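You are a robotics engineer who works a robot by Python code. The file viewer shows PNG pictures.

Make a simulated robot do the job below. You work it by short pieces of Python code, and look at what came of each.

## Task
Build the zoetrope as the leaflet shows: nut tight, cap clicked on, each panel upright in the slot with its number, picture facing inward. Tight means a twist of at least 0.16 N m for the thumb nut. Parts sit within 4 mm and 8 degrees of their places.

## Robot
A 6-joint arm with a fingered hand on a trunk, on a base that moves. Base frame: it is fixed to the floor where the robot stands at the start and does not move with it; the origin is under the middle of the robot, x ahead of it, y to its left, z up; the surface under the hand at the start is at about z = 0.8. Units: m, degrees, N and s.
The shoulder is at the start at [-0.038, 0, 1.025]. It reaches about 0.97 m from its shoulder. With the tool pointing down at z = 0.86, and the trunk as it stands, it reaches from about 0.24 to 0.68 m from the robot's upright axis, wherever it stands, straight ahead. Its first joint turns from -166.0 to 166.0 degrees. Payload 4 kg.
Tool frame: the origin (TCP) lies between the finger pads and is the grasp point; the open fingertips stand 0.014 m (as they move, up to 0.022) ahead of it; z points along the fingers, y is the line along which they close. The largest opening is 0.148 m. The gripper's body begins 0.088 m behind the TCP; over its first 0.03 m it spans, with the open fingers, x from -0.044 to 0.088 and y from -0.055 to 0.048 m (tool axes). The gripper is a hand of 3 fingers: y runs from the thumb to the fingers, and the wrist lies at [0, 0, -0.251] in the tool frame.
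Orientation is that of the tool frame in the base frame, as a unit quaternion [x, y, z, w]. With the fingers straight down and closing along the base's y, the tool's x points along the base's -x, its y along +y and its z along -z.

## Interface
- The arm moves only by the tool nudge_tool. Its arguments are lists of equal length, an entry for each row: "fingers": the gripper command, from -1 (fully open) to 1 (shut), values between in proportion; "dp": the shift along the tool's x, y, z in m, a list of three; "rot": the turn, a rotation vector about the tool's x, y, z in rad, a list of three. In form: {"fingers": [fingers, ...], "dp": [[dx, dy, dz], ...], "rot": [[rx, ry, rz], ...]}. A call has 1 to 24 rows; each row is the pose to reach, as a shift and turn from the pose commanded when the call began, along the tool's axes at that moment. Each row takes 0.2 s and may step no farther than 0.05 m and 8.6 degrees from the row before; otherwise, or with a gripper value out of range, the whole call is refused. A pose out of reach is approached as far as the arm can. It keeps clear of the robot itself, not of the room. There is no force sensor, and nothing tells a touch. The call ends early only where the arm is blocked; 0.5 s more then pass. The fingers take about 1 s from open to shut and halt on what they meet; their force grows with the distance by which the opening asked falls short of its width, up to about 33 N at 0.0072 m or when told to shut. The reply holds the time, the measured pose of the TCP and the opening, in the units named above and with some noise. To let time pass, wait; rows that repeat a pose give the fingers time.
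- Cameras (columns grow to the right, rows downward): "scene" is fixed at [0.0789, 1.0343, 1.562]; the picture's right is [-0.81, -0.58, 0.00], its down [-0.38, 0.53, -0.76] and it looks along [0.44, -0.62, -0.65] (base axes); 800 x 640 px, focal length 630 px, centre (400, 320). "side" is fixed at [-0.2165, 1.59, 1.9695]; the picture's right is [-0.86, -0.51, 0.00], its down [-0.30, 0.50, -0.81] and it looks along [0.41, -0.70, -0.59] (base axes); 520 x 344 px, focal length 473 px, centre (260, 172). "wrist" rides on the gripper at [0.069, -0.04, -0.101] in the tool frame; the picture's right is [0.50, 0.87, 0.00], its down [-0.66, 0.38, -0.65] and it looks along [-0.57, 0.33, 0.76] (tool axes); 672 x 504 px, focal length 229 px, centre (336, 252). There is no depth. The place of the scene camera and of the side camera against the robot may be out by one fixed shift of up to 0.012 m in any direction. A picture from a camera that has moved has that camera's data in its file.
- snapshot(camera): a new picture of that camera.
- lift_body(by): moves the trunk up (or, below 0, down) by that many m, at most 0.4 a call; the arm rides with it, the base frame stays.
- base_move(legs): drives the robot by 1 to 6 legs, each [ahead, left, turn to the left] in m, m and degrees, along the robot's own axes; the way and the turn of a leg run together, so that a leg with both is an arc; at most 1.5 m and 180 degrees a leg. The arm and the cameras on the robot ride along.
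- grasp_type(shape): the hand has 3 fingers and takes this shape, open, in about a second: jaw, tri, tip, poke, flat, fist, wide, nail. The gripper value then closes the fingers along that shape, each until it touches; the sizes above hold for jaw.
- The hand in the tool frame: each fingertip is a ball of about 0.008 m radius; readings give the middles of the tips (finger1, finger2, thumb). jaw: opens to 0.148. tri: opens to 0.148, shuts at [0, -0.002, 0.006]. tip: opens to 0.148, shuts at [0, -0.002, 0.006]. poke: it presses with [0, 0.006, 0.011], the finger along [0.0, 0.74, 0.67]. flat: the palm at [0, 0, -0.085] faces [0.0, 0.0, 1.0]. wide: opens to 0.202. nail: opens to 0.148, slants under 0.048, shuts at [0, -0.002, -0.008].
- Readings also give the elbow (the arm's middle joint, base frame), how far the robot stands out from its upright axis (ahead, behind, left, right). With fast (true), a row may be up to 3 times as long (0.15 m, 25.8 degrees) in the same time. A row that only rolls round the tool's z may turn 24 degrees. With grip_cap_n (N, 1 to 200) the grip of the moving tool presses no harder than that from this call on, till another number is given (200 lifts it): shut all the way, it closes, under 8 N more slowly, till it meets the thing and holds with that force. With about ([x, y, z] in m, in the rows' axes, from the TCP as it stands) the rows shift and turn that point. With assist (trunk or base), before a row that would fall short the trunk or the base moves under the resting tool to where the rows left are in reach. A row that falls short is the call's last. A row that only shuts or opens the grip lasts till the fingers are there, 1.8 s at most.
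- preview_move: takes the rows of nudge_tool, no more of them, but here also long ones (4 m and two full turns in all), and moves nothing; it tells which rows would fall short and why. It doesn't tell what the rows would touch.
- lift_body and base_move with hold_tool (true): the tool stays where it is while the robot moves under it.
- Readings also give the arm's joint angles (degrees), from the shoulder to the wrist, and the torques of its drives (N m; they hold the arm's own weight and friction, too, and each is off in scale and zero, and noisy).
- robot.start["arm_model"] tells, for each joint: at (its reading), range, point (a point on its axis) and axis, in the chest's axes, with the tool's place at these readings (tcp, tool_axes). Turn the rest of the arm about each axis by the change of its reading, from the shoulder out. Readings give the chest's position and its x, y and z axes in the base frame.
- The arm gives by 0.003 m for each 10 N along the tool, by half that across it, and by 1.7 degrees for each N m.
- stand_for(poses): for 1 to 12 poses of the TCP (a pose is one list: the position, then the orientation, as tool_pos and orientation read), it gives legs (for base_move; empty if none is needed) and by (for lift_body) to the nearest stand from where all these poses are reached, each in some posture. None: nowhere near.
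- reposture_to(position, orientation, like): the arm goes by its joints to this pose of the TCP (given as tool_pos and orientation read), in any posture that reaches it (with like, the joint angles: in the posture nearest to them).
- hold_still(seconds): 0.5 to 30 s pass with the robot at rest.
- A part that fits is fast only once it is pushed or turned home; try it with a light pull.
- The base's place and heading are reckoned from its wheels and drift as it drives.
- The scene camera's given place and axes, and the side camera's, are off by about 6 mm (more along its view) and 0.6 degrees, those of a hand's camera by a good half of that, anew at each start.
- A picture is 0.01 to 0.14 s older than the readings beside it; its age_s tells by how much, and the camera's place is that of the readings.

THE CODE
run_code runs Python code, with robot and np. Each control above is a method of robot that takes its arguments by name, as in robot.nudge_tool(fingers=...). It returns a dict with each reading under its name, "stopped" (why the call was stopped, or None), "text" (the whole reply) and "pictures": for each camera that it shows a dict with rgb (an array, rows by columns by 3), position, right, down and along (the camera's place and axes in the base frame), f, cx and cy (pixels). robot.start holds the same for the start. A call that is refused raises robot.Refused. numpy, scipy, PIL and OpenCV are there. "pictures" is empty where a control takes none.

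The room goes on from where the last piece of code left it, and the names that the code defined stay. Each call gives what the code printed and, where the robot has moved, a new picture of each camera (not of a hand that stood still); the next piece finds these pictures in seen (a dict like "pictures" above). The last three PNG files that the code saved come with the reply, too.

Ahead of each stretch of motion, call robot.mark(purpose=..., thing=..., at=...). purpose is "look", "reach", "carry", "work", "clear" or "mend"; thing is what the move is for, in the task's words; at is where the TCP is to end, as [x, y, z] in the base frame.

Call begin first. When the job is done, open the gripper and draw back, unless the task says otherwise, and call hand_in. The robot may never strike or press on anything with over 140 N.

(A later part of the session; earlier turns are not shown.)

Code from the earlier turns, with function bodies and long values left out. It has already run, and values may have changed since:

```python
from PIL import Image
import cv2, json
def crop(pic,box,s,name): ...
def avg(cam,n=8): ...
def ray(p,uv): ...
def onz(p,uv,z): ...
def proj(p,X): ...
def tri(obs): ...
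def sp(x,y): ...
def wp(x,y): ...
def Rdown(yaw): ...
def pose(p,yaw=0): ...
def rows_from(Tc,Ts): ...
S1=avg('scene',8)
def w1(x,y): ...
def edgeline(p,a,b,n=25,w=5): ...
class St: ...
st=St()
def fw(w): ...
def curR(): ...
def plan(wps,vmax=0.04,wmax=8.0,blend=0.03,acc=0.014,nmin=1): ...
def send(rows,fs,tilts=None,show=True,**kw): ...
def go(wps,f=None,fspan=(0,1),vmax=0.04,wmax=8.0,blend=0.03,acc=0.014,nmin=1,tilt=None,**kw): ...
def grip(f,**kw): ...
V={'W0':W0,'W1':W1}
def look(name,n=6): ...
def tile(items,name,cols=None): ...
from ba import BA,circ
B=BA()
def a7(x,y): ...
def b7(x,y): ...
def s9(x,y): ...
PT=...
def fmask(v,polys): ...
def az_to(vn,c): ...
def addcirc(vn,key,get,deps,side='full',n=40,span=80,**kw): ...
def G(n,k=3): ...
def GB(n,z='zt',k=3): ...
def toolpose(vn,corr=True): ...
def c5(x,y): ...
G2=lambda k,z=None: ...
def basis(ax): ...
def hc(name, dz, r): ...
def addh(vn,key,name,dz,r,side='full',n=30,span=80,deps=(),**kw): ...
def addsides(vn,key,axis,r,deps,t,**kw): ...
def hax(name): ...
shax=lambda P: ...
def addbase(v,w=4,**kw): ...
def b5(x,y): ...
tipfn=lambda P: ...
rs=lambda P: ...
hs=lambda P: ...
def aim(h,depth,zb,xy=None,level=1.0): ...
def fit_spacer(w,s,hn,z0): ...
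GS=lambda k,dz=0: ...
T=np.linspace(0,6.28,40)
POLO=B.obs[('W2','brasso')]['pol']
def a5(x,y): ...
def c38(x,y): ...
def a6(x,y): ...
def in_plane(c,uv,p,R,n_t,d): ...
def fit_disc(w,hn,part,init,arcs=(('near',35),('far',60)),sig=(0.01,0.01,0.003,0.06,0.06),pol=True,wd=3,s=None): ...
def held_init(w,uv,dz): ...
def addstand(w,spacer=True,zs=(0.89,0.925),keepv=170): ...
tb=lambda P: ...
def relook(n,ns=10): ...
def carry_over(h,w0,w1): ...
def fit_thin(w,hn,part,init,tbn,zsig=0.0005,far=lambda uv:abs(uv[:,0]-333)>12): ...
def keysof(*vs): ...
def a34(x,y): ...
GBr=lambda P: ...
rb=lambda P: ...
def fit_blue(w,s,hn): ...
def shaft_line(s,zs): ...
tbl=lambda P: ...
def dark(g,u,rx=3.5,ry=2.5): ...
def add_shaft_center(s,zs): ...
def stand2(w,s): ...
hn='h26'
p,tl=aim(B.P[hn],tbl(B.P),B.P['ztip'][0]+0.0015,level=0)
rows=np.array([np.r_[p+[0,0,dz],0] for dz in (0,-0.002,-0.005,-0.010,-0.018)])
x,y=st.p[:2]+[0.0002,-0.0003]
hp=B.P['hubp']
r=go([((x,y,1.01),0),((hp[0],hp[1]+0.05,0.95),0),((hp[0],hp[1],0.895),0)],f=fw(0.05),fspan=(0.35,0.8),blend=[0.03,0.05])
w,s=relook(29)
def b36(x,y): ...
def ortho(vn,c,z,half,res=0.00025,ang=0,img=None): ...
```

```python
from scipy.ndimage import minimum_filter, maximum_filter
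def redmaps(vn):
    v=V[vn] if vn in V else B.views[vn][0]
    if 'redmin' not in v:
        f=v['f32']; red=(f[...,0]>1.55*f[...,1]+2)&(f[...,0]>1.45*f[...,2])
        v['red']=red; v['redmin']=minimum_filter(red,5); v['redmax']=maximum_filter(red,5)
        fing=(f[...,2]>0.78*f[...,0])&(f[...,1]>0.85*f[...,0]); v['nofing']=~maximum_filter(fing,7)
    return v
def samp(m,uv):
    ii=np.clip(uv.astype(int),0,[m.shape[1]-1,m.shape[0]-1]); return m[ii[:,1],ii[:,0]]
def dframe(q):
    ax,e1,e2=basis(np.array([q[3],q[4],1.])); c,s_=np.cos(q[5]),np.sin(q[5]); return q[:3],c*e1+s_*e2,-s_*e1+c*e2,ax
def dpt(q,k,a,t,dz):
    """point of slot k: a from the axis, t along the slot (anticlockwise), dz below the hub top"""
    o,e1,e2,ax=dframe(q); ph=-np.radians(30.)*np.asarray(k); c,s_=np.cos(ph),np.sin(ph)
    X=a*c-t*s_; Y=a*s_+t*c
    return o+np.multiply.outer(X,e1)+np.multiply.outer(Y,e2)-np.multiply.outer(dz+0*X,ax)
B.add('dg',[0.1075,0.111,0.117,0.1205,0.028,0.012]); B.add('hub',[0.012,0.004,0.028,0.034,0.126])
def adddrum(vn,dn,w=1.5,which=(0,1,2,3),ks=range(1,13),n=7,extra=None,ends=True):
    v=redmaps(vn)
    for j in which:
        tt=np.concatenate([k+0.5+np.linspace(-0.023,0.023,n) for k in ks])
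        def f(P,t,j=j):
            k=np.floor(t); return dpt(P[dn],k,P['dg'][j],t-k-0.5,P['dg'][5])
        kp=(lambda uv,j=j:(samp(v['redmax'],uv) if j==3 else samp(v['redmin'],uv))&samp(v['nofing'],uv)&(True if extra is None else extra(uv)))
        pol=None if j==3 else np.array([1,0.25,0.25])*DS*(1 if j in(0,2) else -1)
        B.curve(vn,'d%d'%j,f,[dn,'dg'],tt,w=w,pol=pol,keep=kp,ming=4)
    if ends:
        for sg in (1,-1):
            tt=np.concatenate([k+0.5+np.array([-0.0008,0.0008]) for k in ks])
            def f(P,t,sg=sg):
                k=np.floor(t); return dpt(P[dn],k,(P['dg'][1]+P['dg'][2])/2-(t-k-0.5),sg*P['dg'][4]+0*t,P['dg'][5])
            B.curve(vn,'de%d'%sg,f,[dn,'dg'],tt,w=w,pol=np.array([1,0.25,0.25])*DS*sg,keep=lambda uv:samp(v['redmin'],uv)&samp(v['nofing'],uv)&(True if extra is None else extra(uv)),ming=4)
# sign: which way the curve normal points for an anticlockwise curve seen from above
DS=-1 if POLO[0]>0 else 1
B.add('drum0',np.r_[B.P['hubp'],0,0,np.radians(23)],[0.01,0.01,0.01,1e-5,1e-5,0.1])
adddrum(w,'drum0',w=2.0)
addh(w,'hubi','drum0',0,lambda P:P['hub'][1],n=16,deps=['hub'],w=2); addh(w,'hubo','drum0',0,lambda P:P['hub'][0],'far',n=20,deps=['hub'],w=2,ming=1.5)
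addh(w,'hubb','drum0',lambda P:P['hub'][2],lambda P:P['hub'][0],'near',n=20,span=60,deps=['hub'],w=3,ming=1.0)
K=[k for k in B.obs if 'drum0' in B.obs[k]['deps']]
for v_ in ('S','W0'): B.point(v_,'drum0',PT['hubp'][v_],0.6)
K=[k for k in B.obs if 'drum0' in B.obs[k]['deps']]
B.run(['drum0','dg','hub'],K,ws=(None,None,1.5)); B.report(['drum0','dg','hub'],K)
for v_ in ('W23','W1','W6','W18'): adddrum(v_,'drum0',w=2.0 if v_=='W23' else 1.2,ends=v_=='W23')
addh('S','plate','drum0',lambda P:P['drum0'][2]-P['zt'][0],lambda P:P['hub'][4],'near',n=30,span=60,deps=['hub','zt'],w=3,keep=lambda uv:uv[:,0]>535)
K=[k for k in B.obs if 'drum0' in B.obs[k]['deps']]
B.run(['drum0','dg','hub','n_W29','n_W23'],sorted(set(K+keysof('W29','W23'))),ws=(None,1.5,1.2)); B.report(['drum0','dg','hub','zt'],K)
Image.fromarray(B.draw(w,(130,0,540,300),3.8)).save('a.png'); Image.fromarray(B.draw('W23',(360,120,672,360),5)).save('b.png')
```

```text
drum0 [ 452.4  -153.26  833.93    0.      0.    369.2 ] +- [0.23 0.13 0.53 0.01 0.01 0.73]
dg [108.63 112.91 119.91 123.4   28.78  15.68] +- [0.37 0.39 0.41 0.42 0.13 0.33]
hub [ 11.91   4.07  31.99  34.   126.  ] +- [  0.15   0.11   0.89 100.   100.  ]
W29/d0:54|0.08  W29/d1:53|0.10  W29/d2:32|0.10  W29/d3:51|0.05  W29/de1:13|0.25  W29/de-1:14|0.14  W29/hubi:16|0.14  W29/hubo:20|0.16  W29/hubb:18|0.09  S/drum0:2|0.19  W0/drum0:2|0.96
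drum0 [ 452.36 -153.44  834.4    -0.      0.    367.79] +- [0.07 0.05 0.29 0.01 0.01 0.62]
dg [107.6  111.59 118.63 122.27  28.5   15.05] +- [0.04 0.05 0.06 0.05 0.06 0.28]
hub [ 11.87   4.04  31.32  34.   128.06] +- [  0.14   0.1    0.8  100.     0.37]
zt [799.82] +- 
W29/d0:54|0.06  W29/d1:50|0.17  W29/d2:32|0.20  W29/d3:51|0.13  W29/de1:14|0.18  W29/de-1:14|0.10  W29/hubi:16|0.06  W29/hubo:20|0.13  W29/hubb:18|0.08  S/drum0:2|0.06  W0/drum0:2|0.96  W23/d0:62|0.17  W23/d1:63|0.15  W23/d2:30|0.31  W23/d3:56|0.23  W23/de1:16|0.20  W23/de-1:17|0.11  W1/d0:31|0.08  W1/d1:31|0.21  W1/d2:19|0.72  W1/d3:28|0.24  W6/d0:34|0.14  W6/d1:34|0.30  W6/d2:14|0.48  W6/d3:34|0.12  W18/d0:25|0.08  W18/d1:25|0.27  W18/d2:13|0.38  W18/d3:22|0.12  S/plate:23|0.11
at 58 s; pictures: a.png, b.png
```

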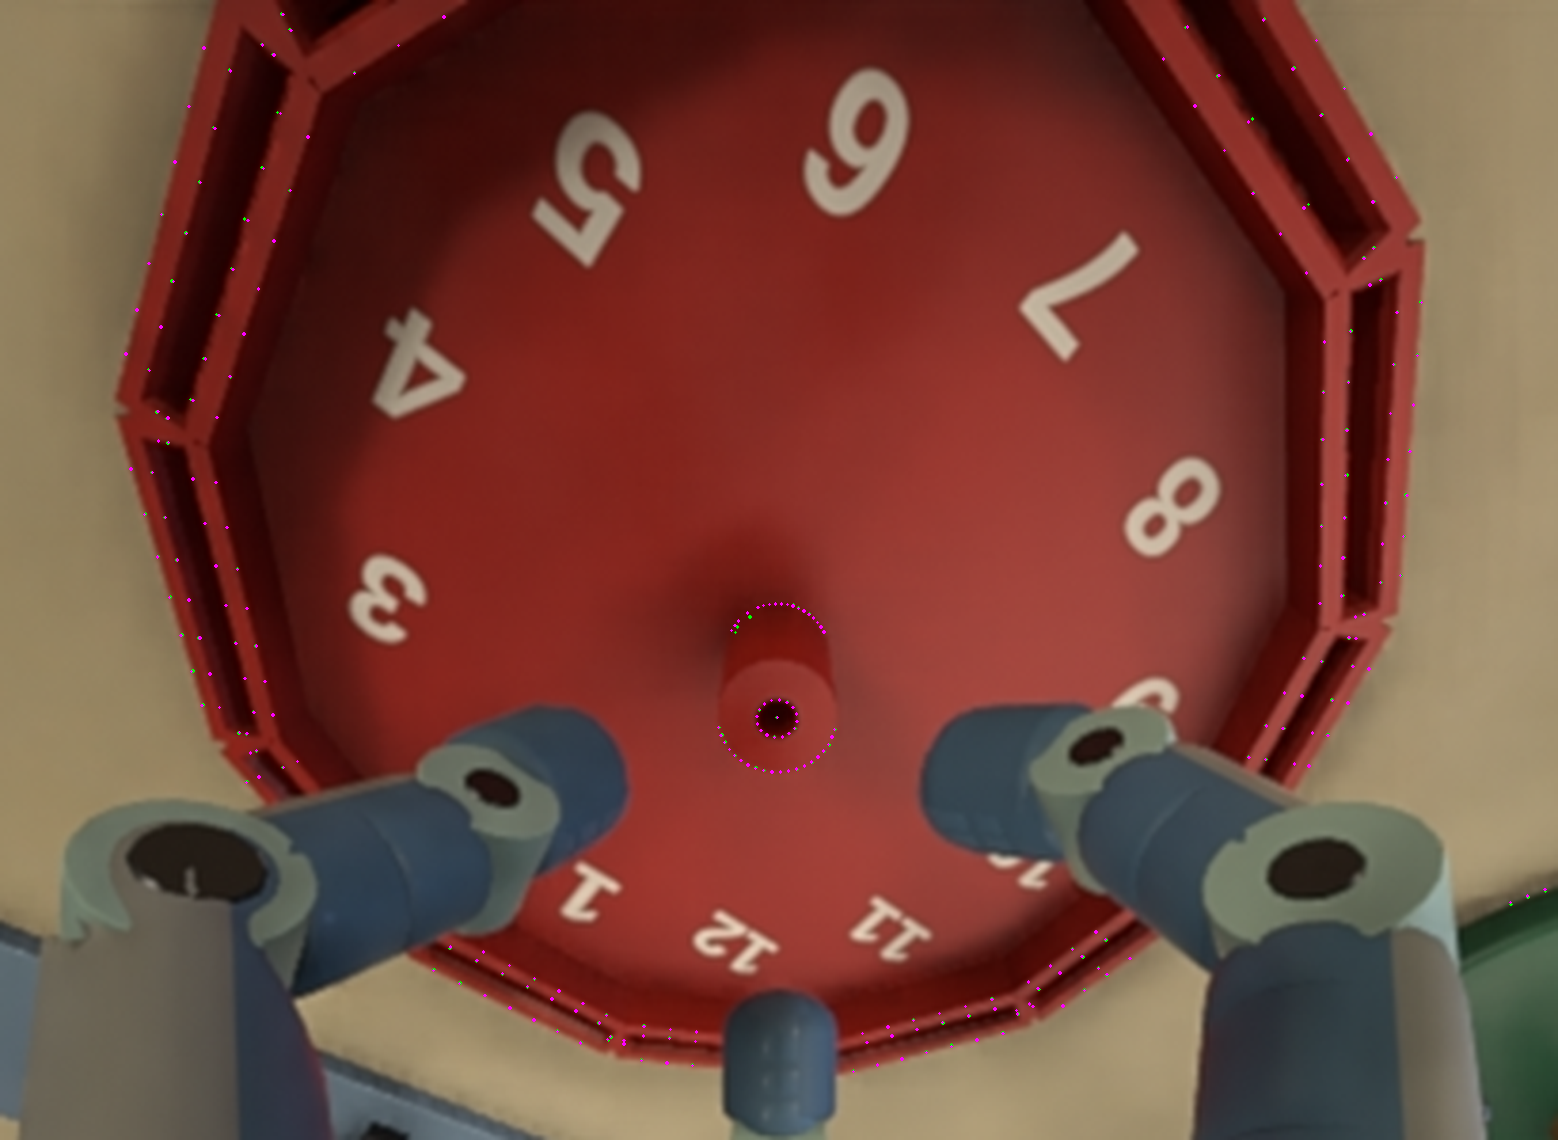

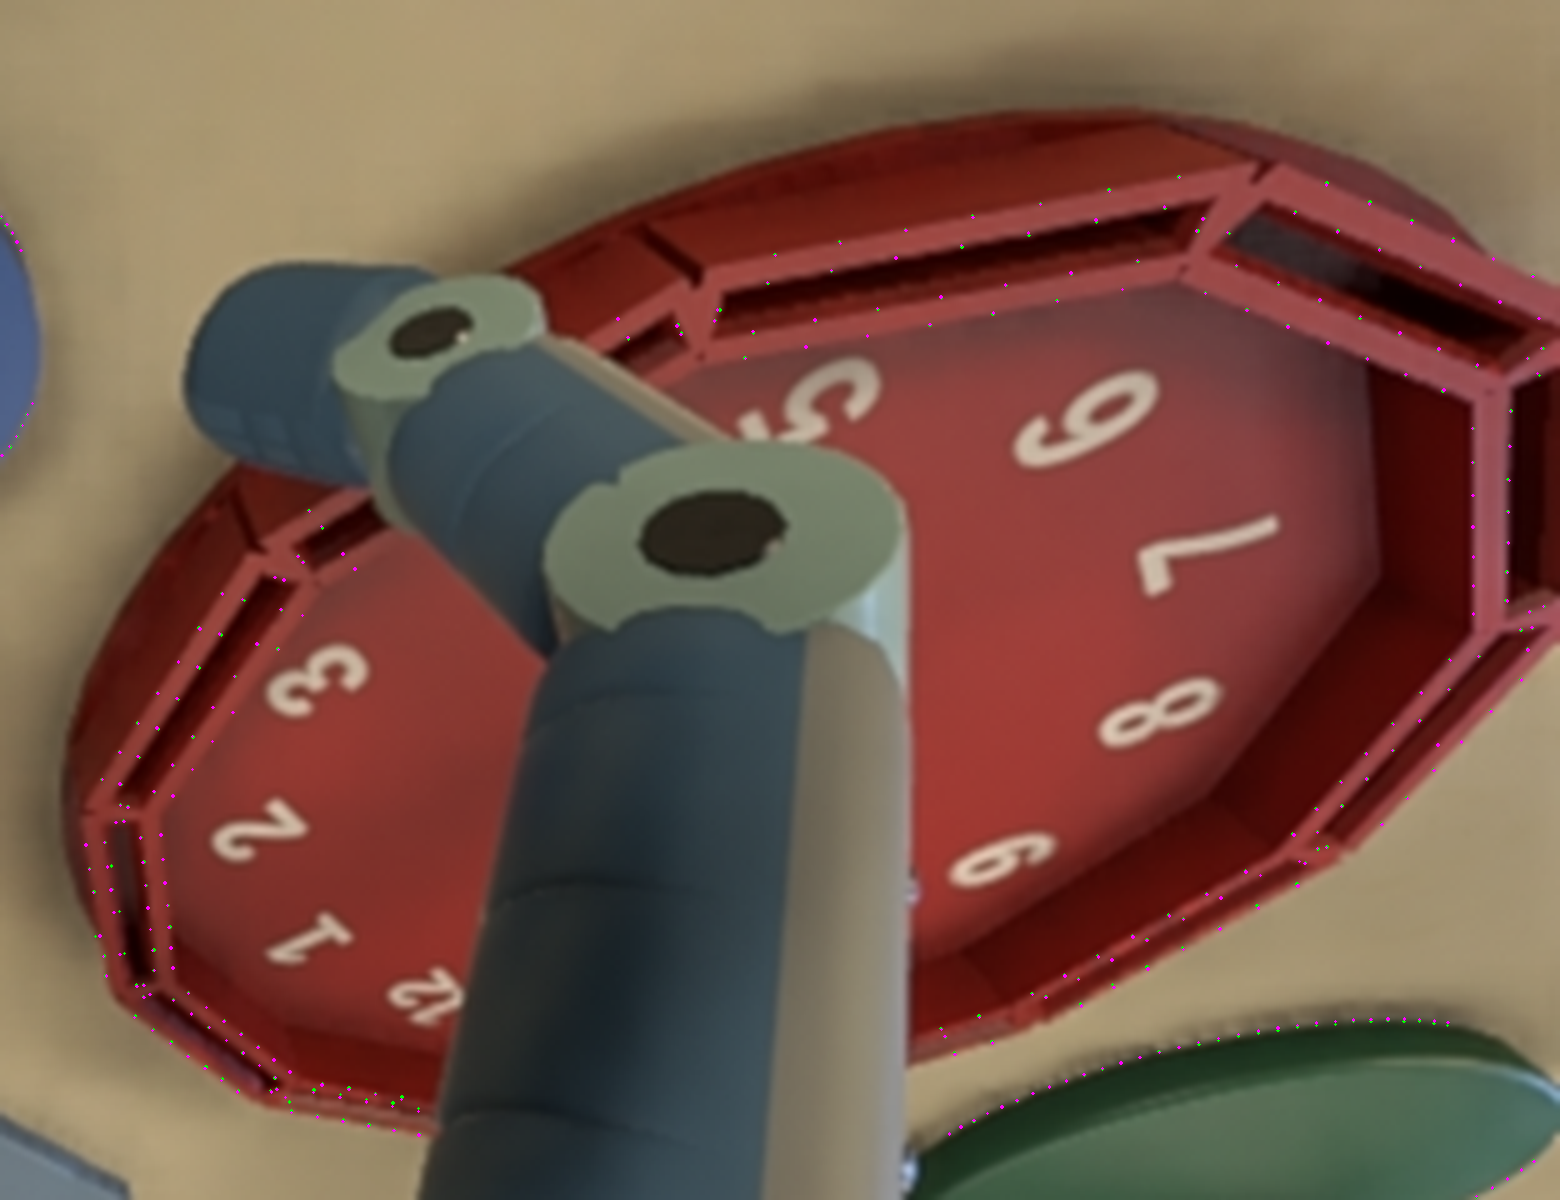

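```python
e=toolpose(w)[0]-st.p; print(e)
tgt=B.P['drum0'][:3]+[0,-0.0015,-0.0065]
robot.mark(purpose='reach',thing='drum',at=list(map(float,tgt)))
c=tgt-e*0.7
r=go([(c+[0,0,0.03],0),(c,0)],acc=0.011,blend=0.01); print(r['fingertips'])
w,s=relook(30,4)
u=dark(V[w]['f32'].sum(2),proj(B.cam(w),B.P['drum0'][:3]),6,5); print(u,proj(B.cam(w),B.P['drum0'][:3]))
Image.fromarray(B.draw(w,(200,140,480,330),5,[circ(*B.P['drum0'][:3],0.012,T)])).save('a.png')
```

```text
[0.0002 0.0008 0.0005]
t 59.4 cmd [ 0.4522 -0.1555  0.8276] yaw 0.0 err mm [-0.5 -0.6 -1.1] deg [-0.    0.11  0.  ] w 0.0519 stop None
[[0.0272, 0.016, 0.005], [-0.0281, 0.0159, 0.0048], [0.0005, -0.0335, 0.006]]
[336.0094 249.8466] [336.307 251.214]
at 59 s; pictures: scene, wrist, side, a.png
```

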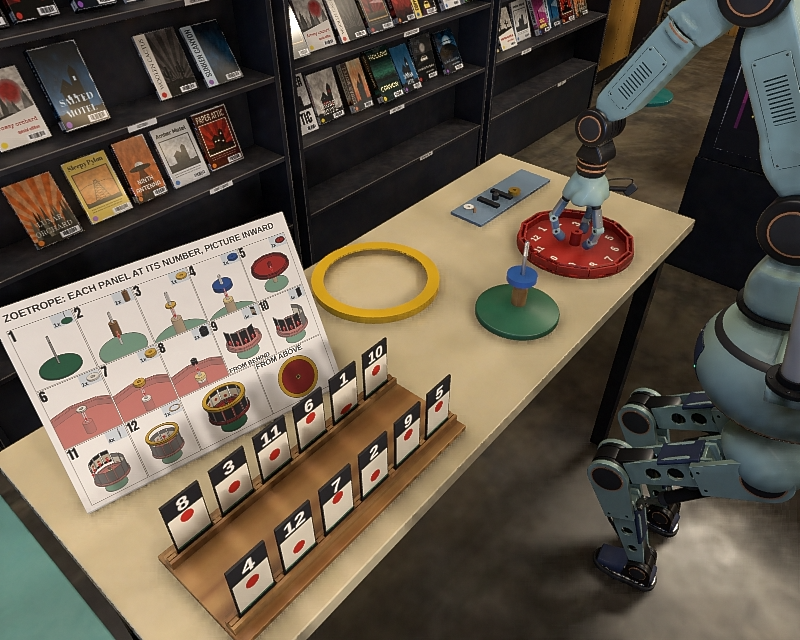

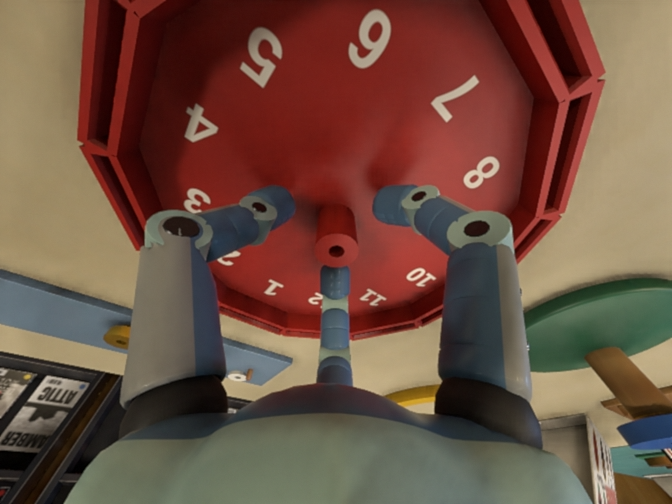

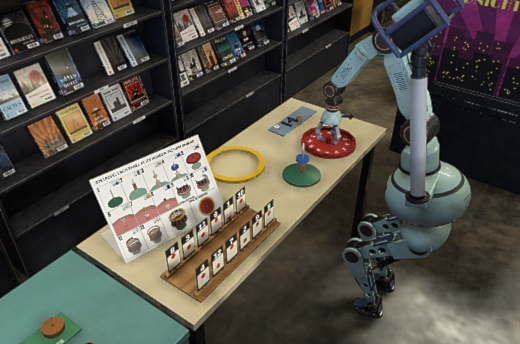

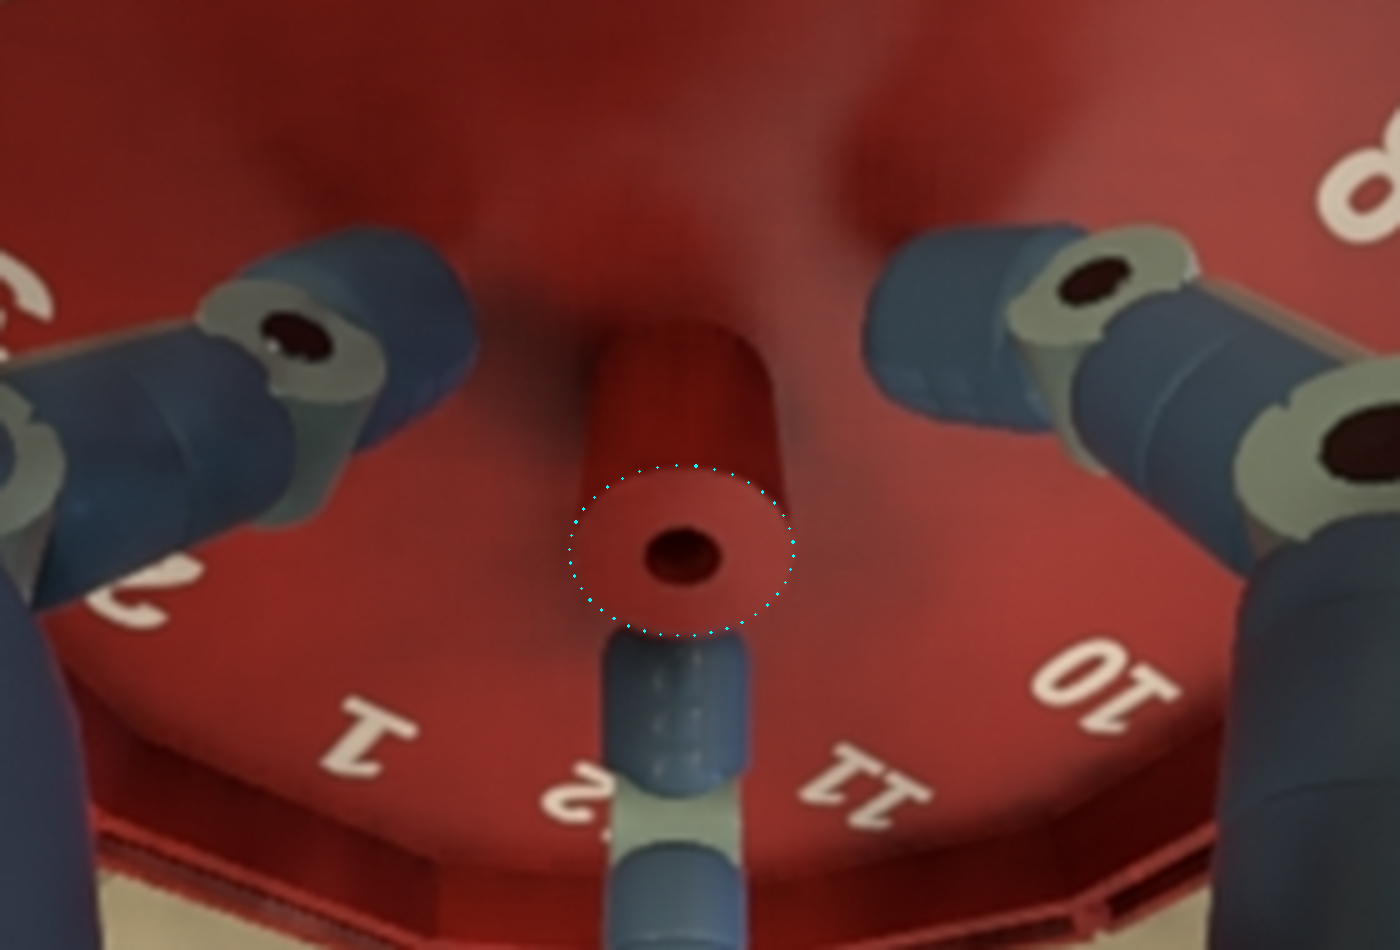

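```python
adddrum(w,'drum0',w=2.0); addh(w,'hubi','drum0',0,lambda P:P['hub'][1],n=16,deps=['hub'],w=2); addh(w,'hubo','drum0',0,lambda P:P['hub'][0],'far',n=20,deps=['hub'],w=2,ming=1.5)
addcirc(w,'base_f',G('base'),['base'],'far',w=3,keep=lambda uv:(uv[:,0]>535)&(abs(uv[:,0]-610)>28)); addcirc(w,'base_n',GB('base'),['base','zt'],'near',w=3,span=60,keep=lambda uv:uv[:,0]>530)
r=grip(1.0,grip_cap_n=20); print(r['fingertips'])
bx,by=B.P['base'][:2]
robot.mark(purpose='carry',thing='drum',at=[float(bx),float(by),0.925])
if 0.012<r['width']<0.028:
    r=go([(st.p+[0,0,0.12],0),((st.p[0]-0.002,st.p[1]+0.06,1.02),0)],blend=0.06,acc=0.009,vmax=0.035); print(r['fingertips'],r['joint torques'])
    w,s=relook(31)
    crop(V[s],(460,90,680,350),5,'a.png')
```

```text
t 61.6 cmd [ 0.4522 -0.1555  0.8276] yaw 0.0 err mm [-0.3 -0.8 -1.2] deg [-0.  0.  0.] w 0.0228 stop None
[[0.0162, 0.0089, 0.0036], [-0.0163, 0.0085, 0.0038], [-0.0004, -0.0141, 0.0037]]
t 64.1 cmd [ 0.4502 -0.0955  1.02  ] yaw 0.0 err mm [-0.3 -0.9  0.5] deg [-0.  0.  0.] w 0.0223 stop None
[[0.0152, 0.0084, 0.0035], [-0.0144, 0.0074, 0.0039], [-0.0002, -0.013, 0.0043]] [0.08, -17.56, 0.04, -8.41, 0.05, 0.13, -0.02]
at 64 s; pictures: scene, wrist, side, a.png
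```

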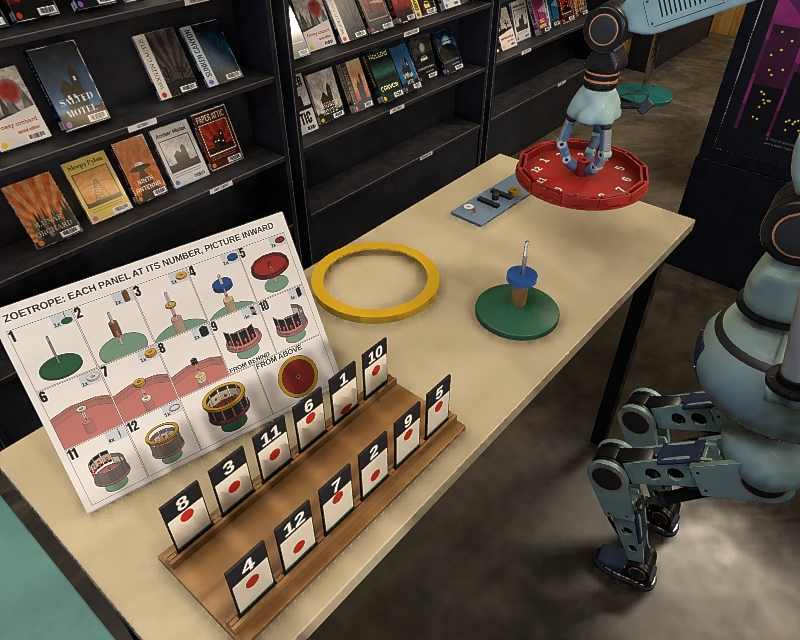

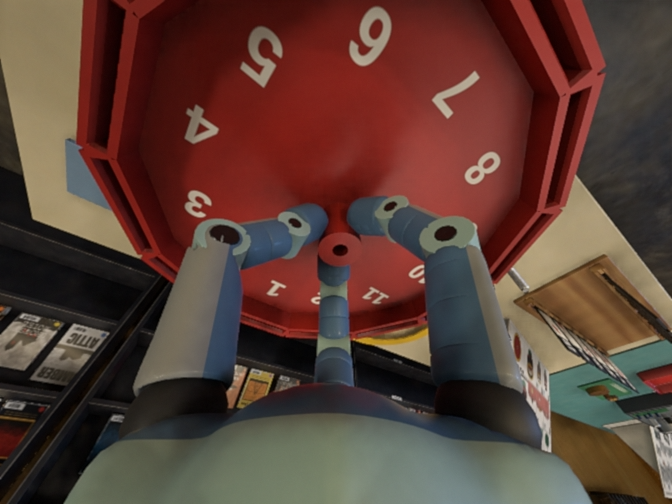

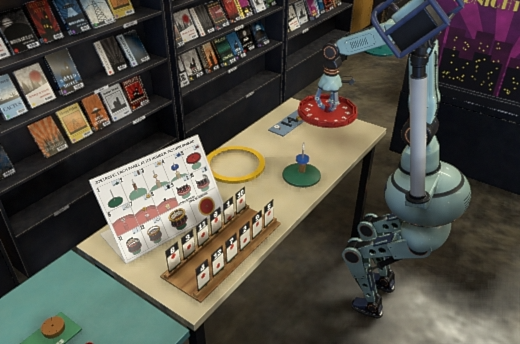

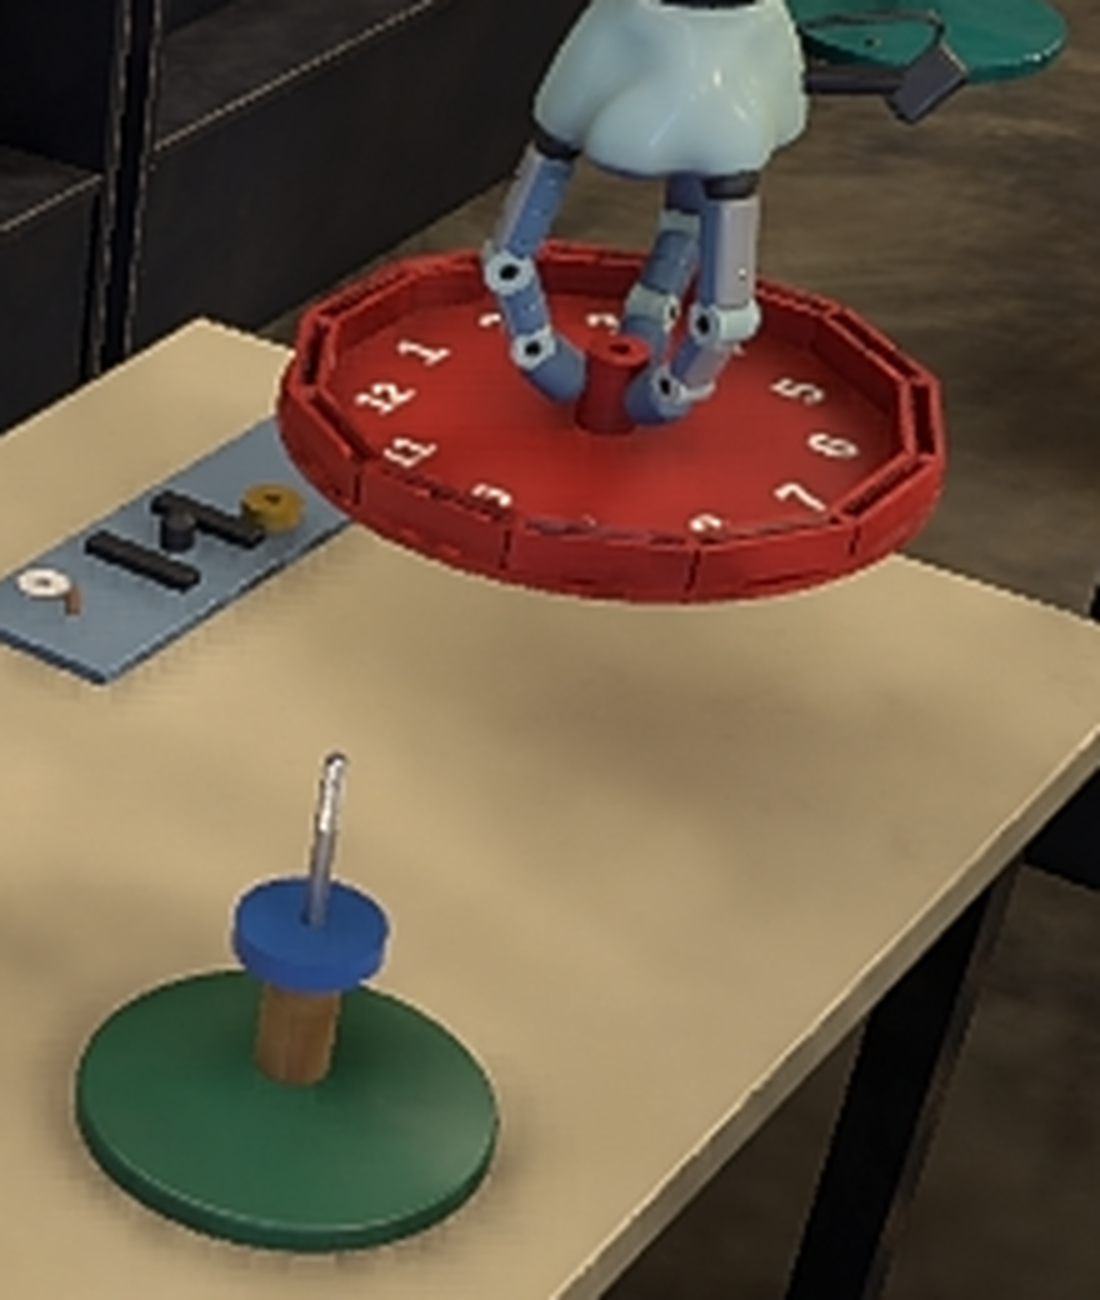

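```python
cS=B.cam('S')
rk0=onz(cS,(140+1303/4,320+425/4),0.806); rk2=onz(cS,(140+75/4,320+945/4),0.806); rk1=onz(cS,(140+1000/4,320+215/4),0.812)
print(rk0,rk1,rk2, onz(B.cam('W26'),(548,215),0.806),onz(B.cam('W26'),(655,320),0.806))
e0=onz(cS,(694,220),0.80); e1=onz(cS,(300,607),0.80); print(e0,e1,onz(B.cam('W26'),(408,0),0.8),onz(B.cam('W26'),(660,290),0.8))
crop(V['W26'],(480,180,672,400),7,'a.png'); crop(S1,(330,330,490,480),8,'b.png')
hn='h31'; q=carry_over(B.P['drum0'][:5],'W30',w); B.add(hn,np.r_[q,B.P['drum0'][5]],[0.005,0.005,0.003,0.05,0.05,0.1])
def fit_drum_held(w,hn,wd=3):
    adddrum(w,hn,w=wd); addh(w,'hubi',hn,0,lambda P:P['hub'][1],n=16,deps=['hub'],w=5); addh(w,'hubo',hn,0,lambda P:P['hub'][0],'near',n=20,span=50,deps=['hub'],w=5,ming=1.5)
fit_drum_held(w,hn); B.run([hn],keysof(w),ws=(None,None,2,1.5)); B.report([hn],keysof(w)); p,R=toolpose(w); print('in tool',R.inv().apply(B.P[hn][:3]-p))
Image.fromarray(B.draw(w,(60,0,620,350),2.8)).save('c.png')
```

```text
[0.3749 0.4409 0.806 ] [0.5369 0.4212 0.812 ] [0.5856 0.8626 0.806 ] [0.3749 0.4386 0.806 ] [0.4085 0.9102 0.806 ]
[ 0.2671 -0.4179  0.8   ] [0.3934 0.8031 0.8   ] [0.3152 0.1294 0.8   ] [0.3621 0.8037 0.8   ]
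h31 [ 448.83  -92.86 1027.12   -9.77   20.97  380.56] +- [0.05 0.06 0.03 0.63 0.65 0.68]
W31/d0:50|0.08  W31/d1:49|0.22  W31/d2:42|0.15  W31/d3:23|0.23  W31/de1:12|0.27  W31/de-1:12|0.23  W31/hubi:16|0.13  W31/hubo:20|0.20
in tool [ 0.0011  0.0035 -0.0074]
at 64 s; pictures: a.png, b.png, c.png
```

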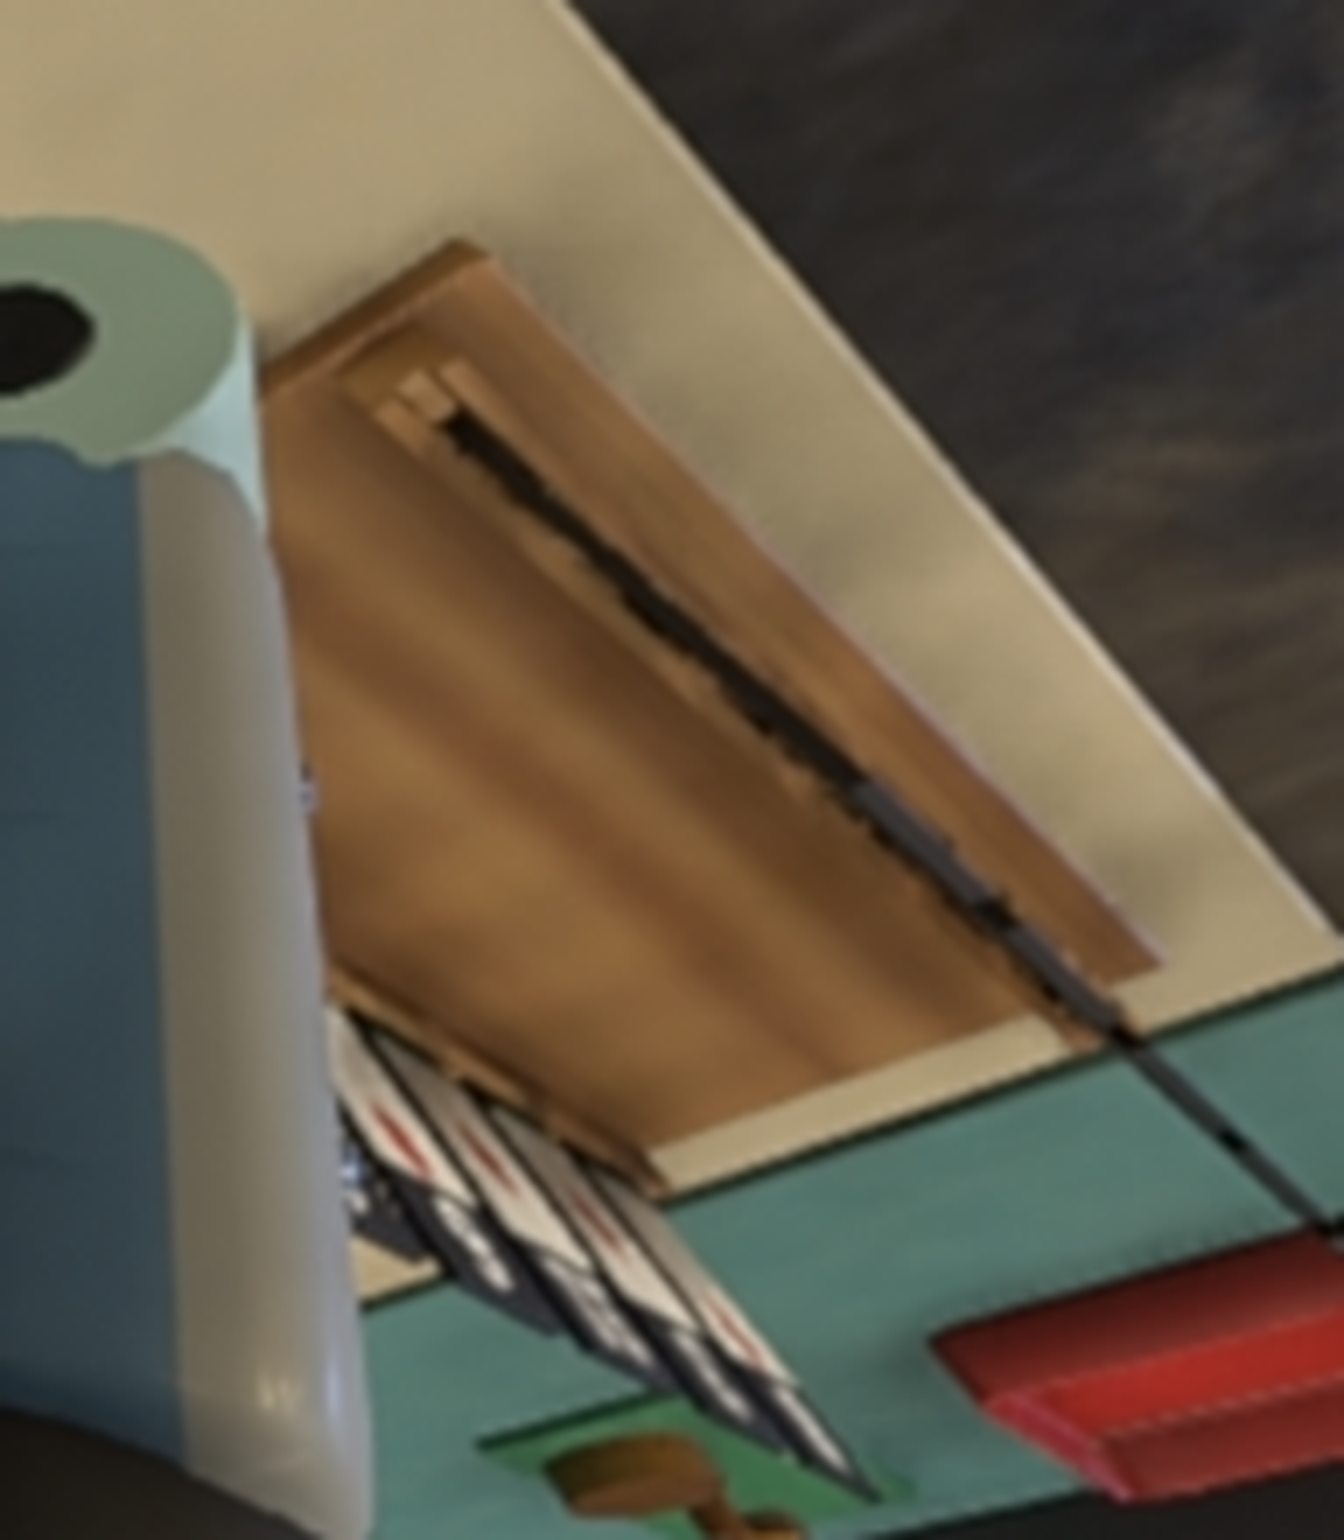

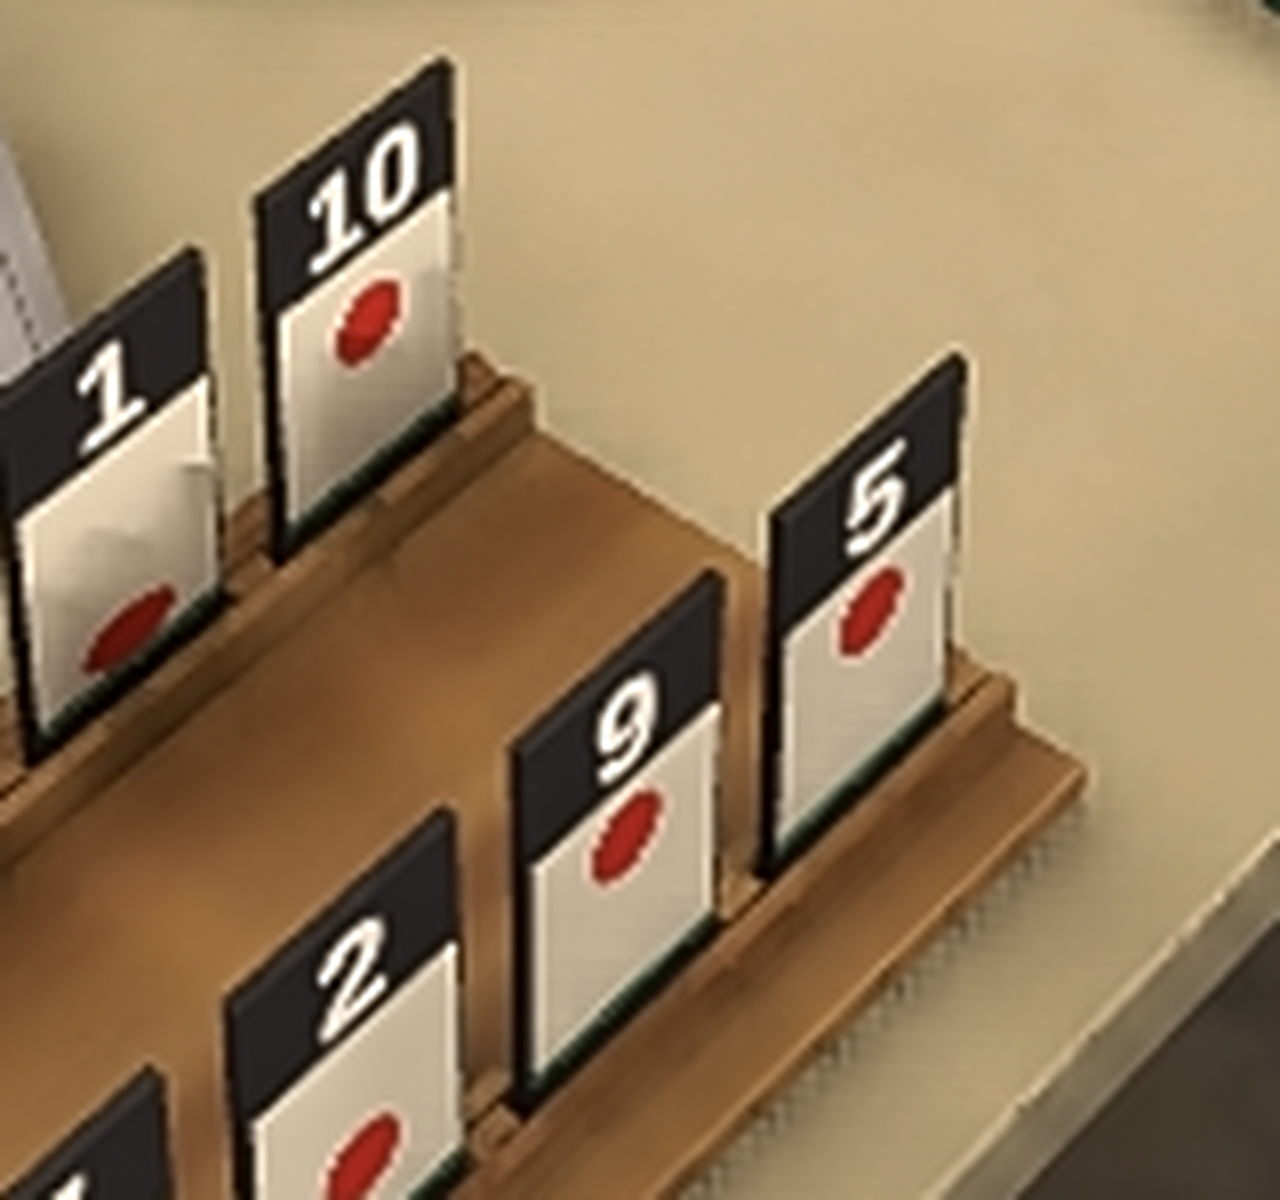

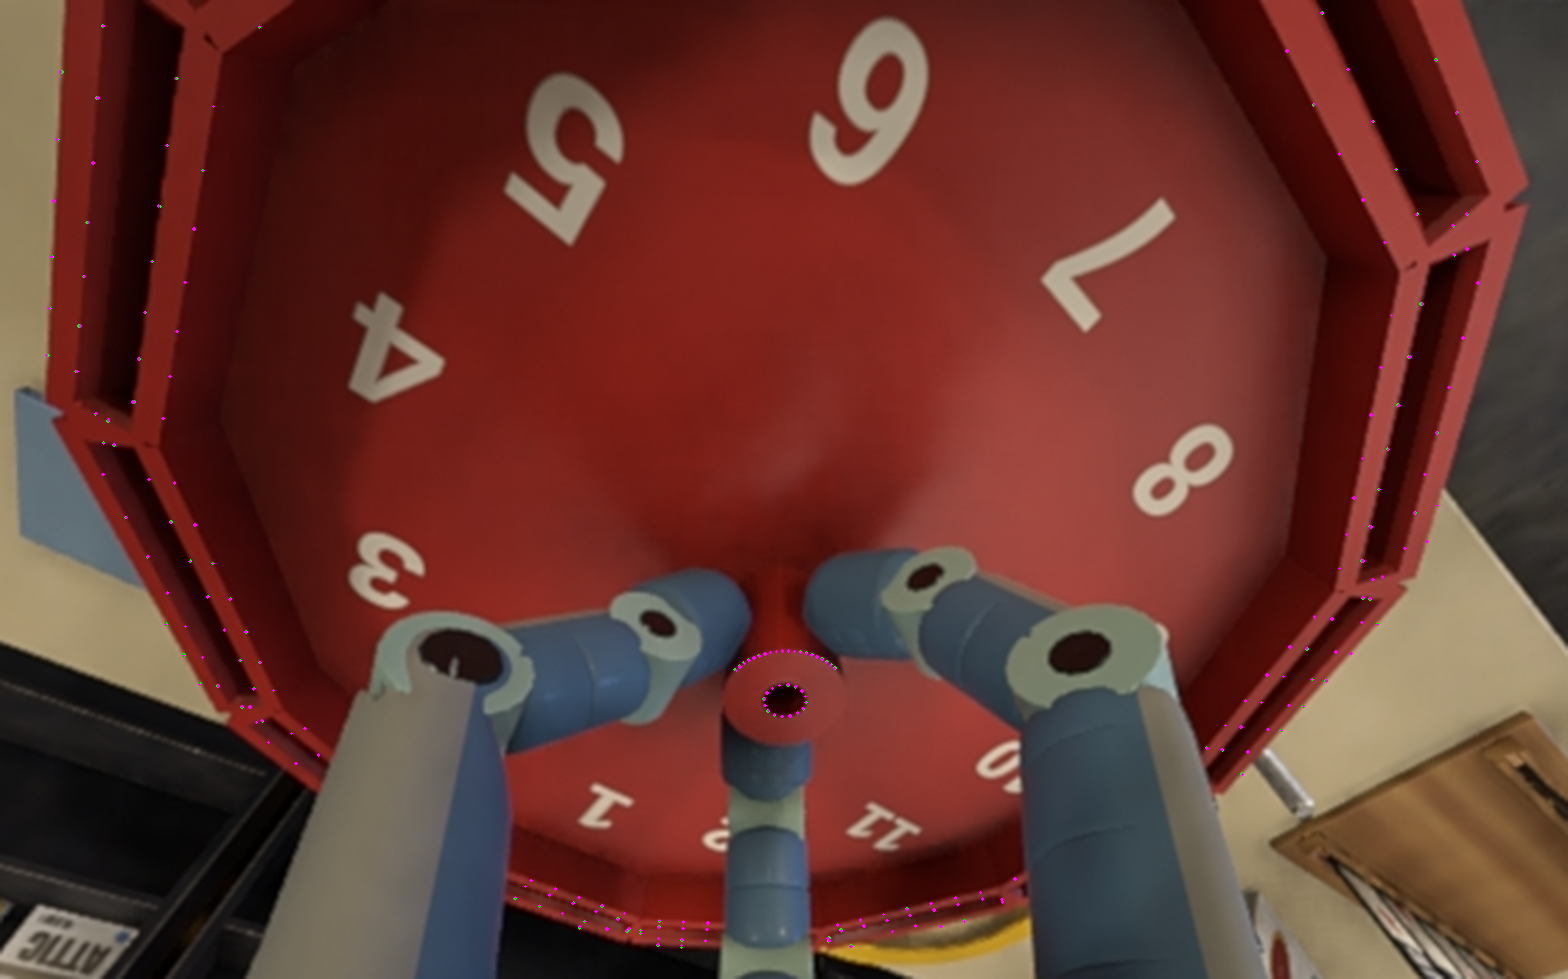

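```python
def rect_edge(name,side,zf):
    # P[name]=(x,y of near-right corner, yaw, depth, length); side: n near, f far, r right end, l left end
    def f(P,t):
        x,y,a,d,l=P[name][:5]; ex=np.array([np.cos(a),np.sin(a),0]); ey=np.array([-np.sin(a),np.cos(a),0]); o=np.array([x,y,zf(P)])
        if side=='n': return o+np.outer(t,ey)
        if side=='f': return o+d*ex+np.outer(t,ey)
        if side=='r': return o+np.outer(t,ex)
        return o+l*ey+np.outer(t,ex)
    return f
c26=B.cam('W26'); 
def a7b(x,y): return (480+x/7,180+y/7)
print(onz(c26,a7b(1340,935),0.8),onz(c26,a7b(1165,965),0.808),onz(c26,a7b(492,258),0.808),onz(c26,a7b(462,240),0.80),onz(cS,(330+1085/8,330+768/8),0.808))
th=np.radians(-4.6)
B.add('table',[0.269,-0.418,th,0.535,1.35]); B.add('rack',[0.376,0.438,th,0.18,0.44,0.808])
ZT=lambda P:P['zt'][0]; ZR=lambda P:P['rack'][5]
ex=[rect_edge('table',s_,ZT)(B.P,np.linspace(0,L,60)) for s_,L in (('n',1.35),('f',1.35),('r',.535),('l',.535))]+[rect_edge('rack',s_,ZR)(B.P,np.linspace(0,L,30)) for s_,L in (('n',.44),('f',.44),('r',.18),('l',.18))]
Image.fromarray(B.draw('S',(0,130,720,640),2.2,ex)).save('a.png'); Image.fromarray(B.draw('W26',(0,0,672,400),2.4,ex)).save('b.png')
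```

```text
[0.3815 0.9267 0.8   ] [0.414 0.878 0.808] [0.375 0.442 0.808] [0.3756 0.4424 0.8   ] [0.3745 0.4421 0.808 ]
at 64 s; pictures: a.png, b.png
```

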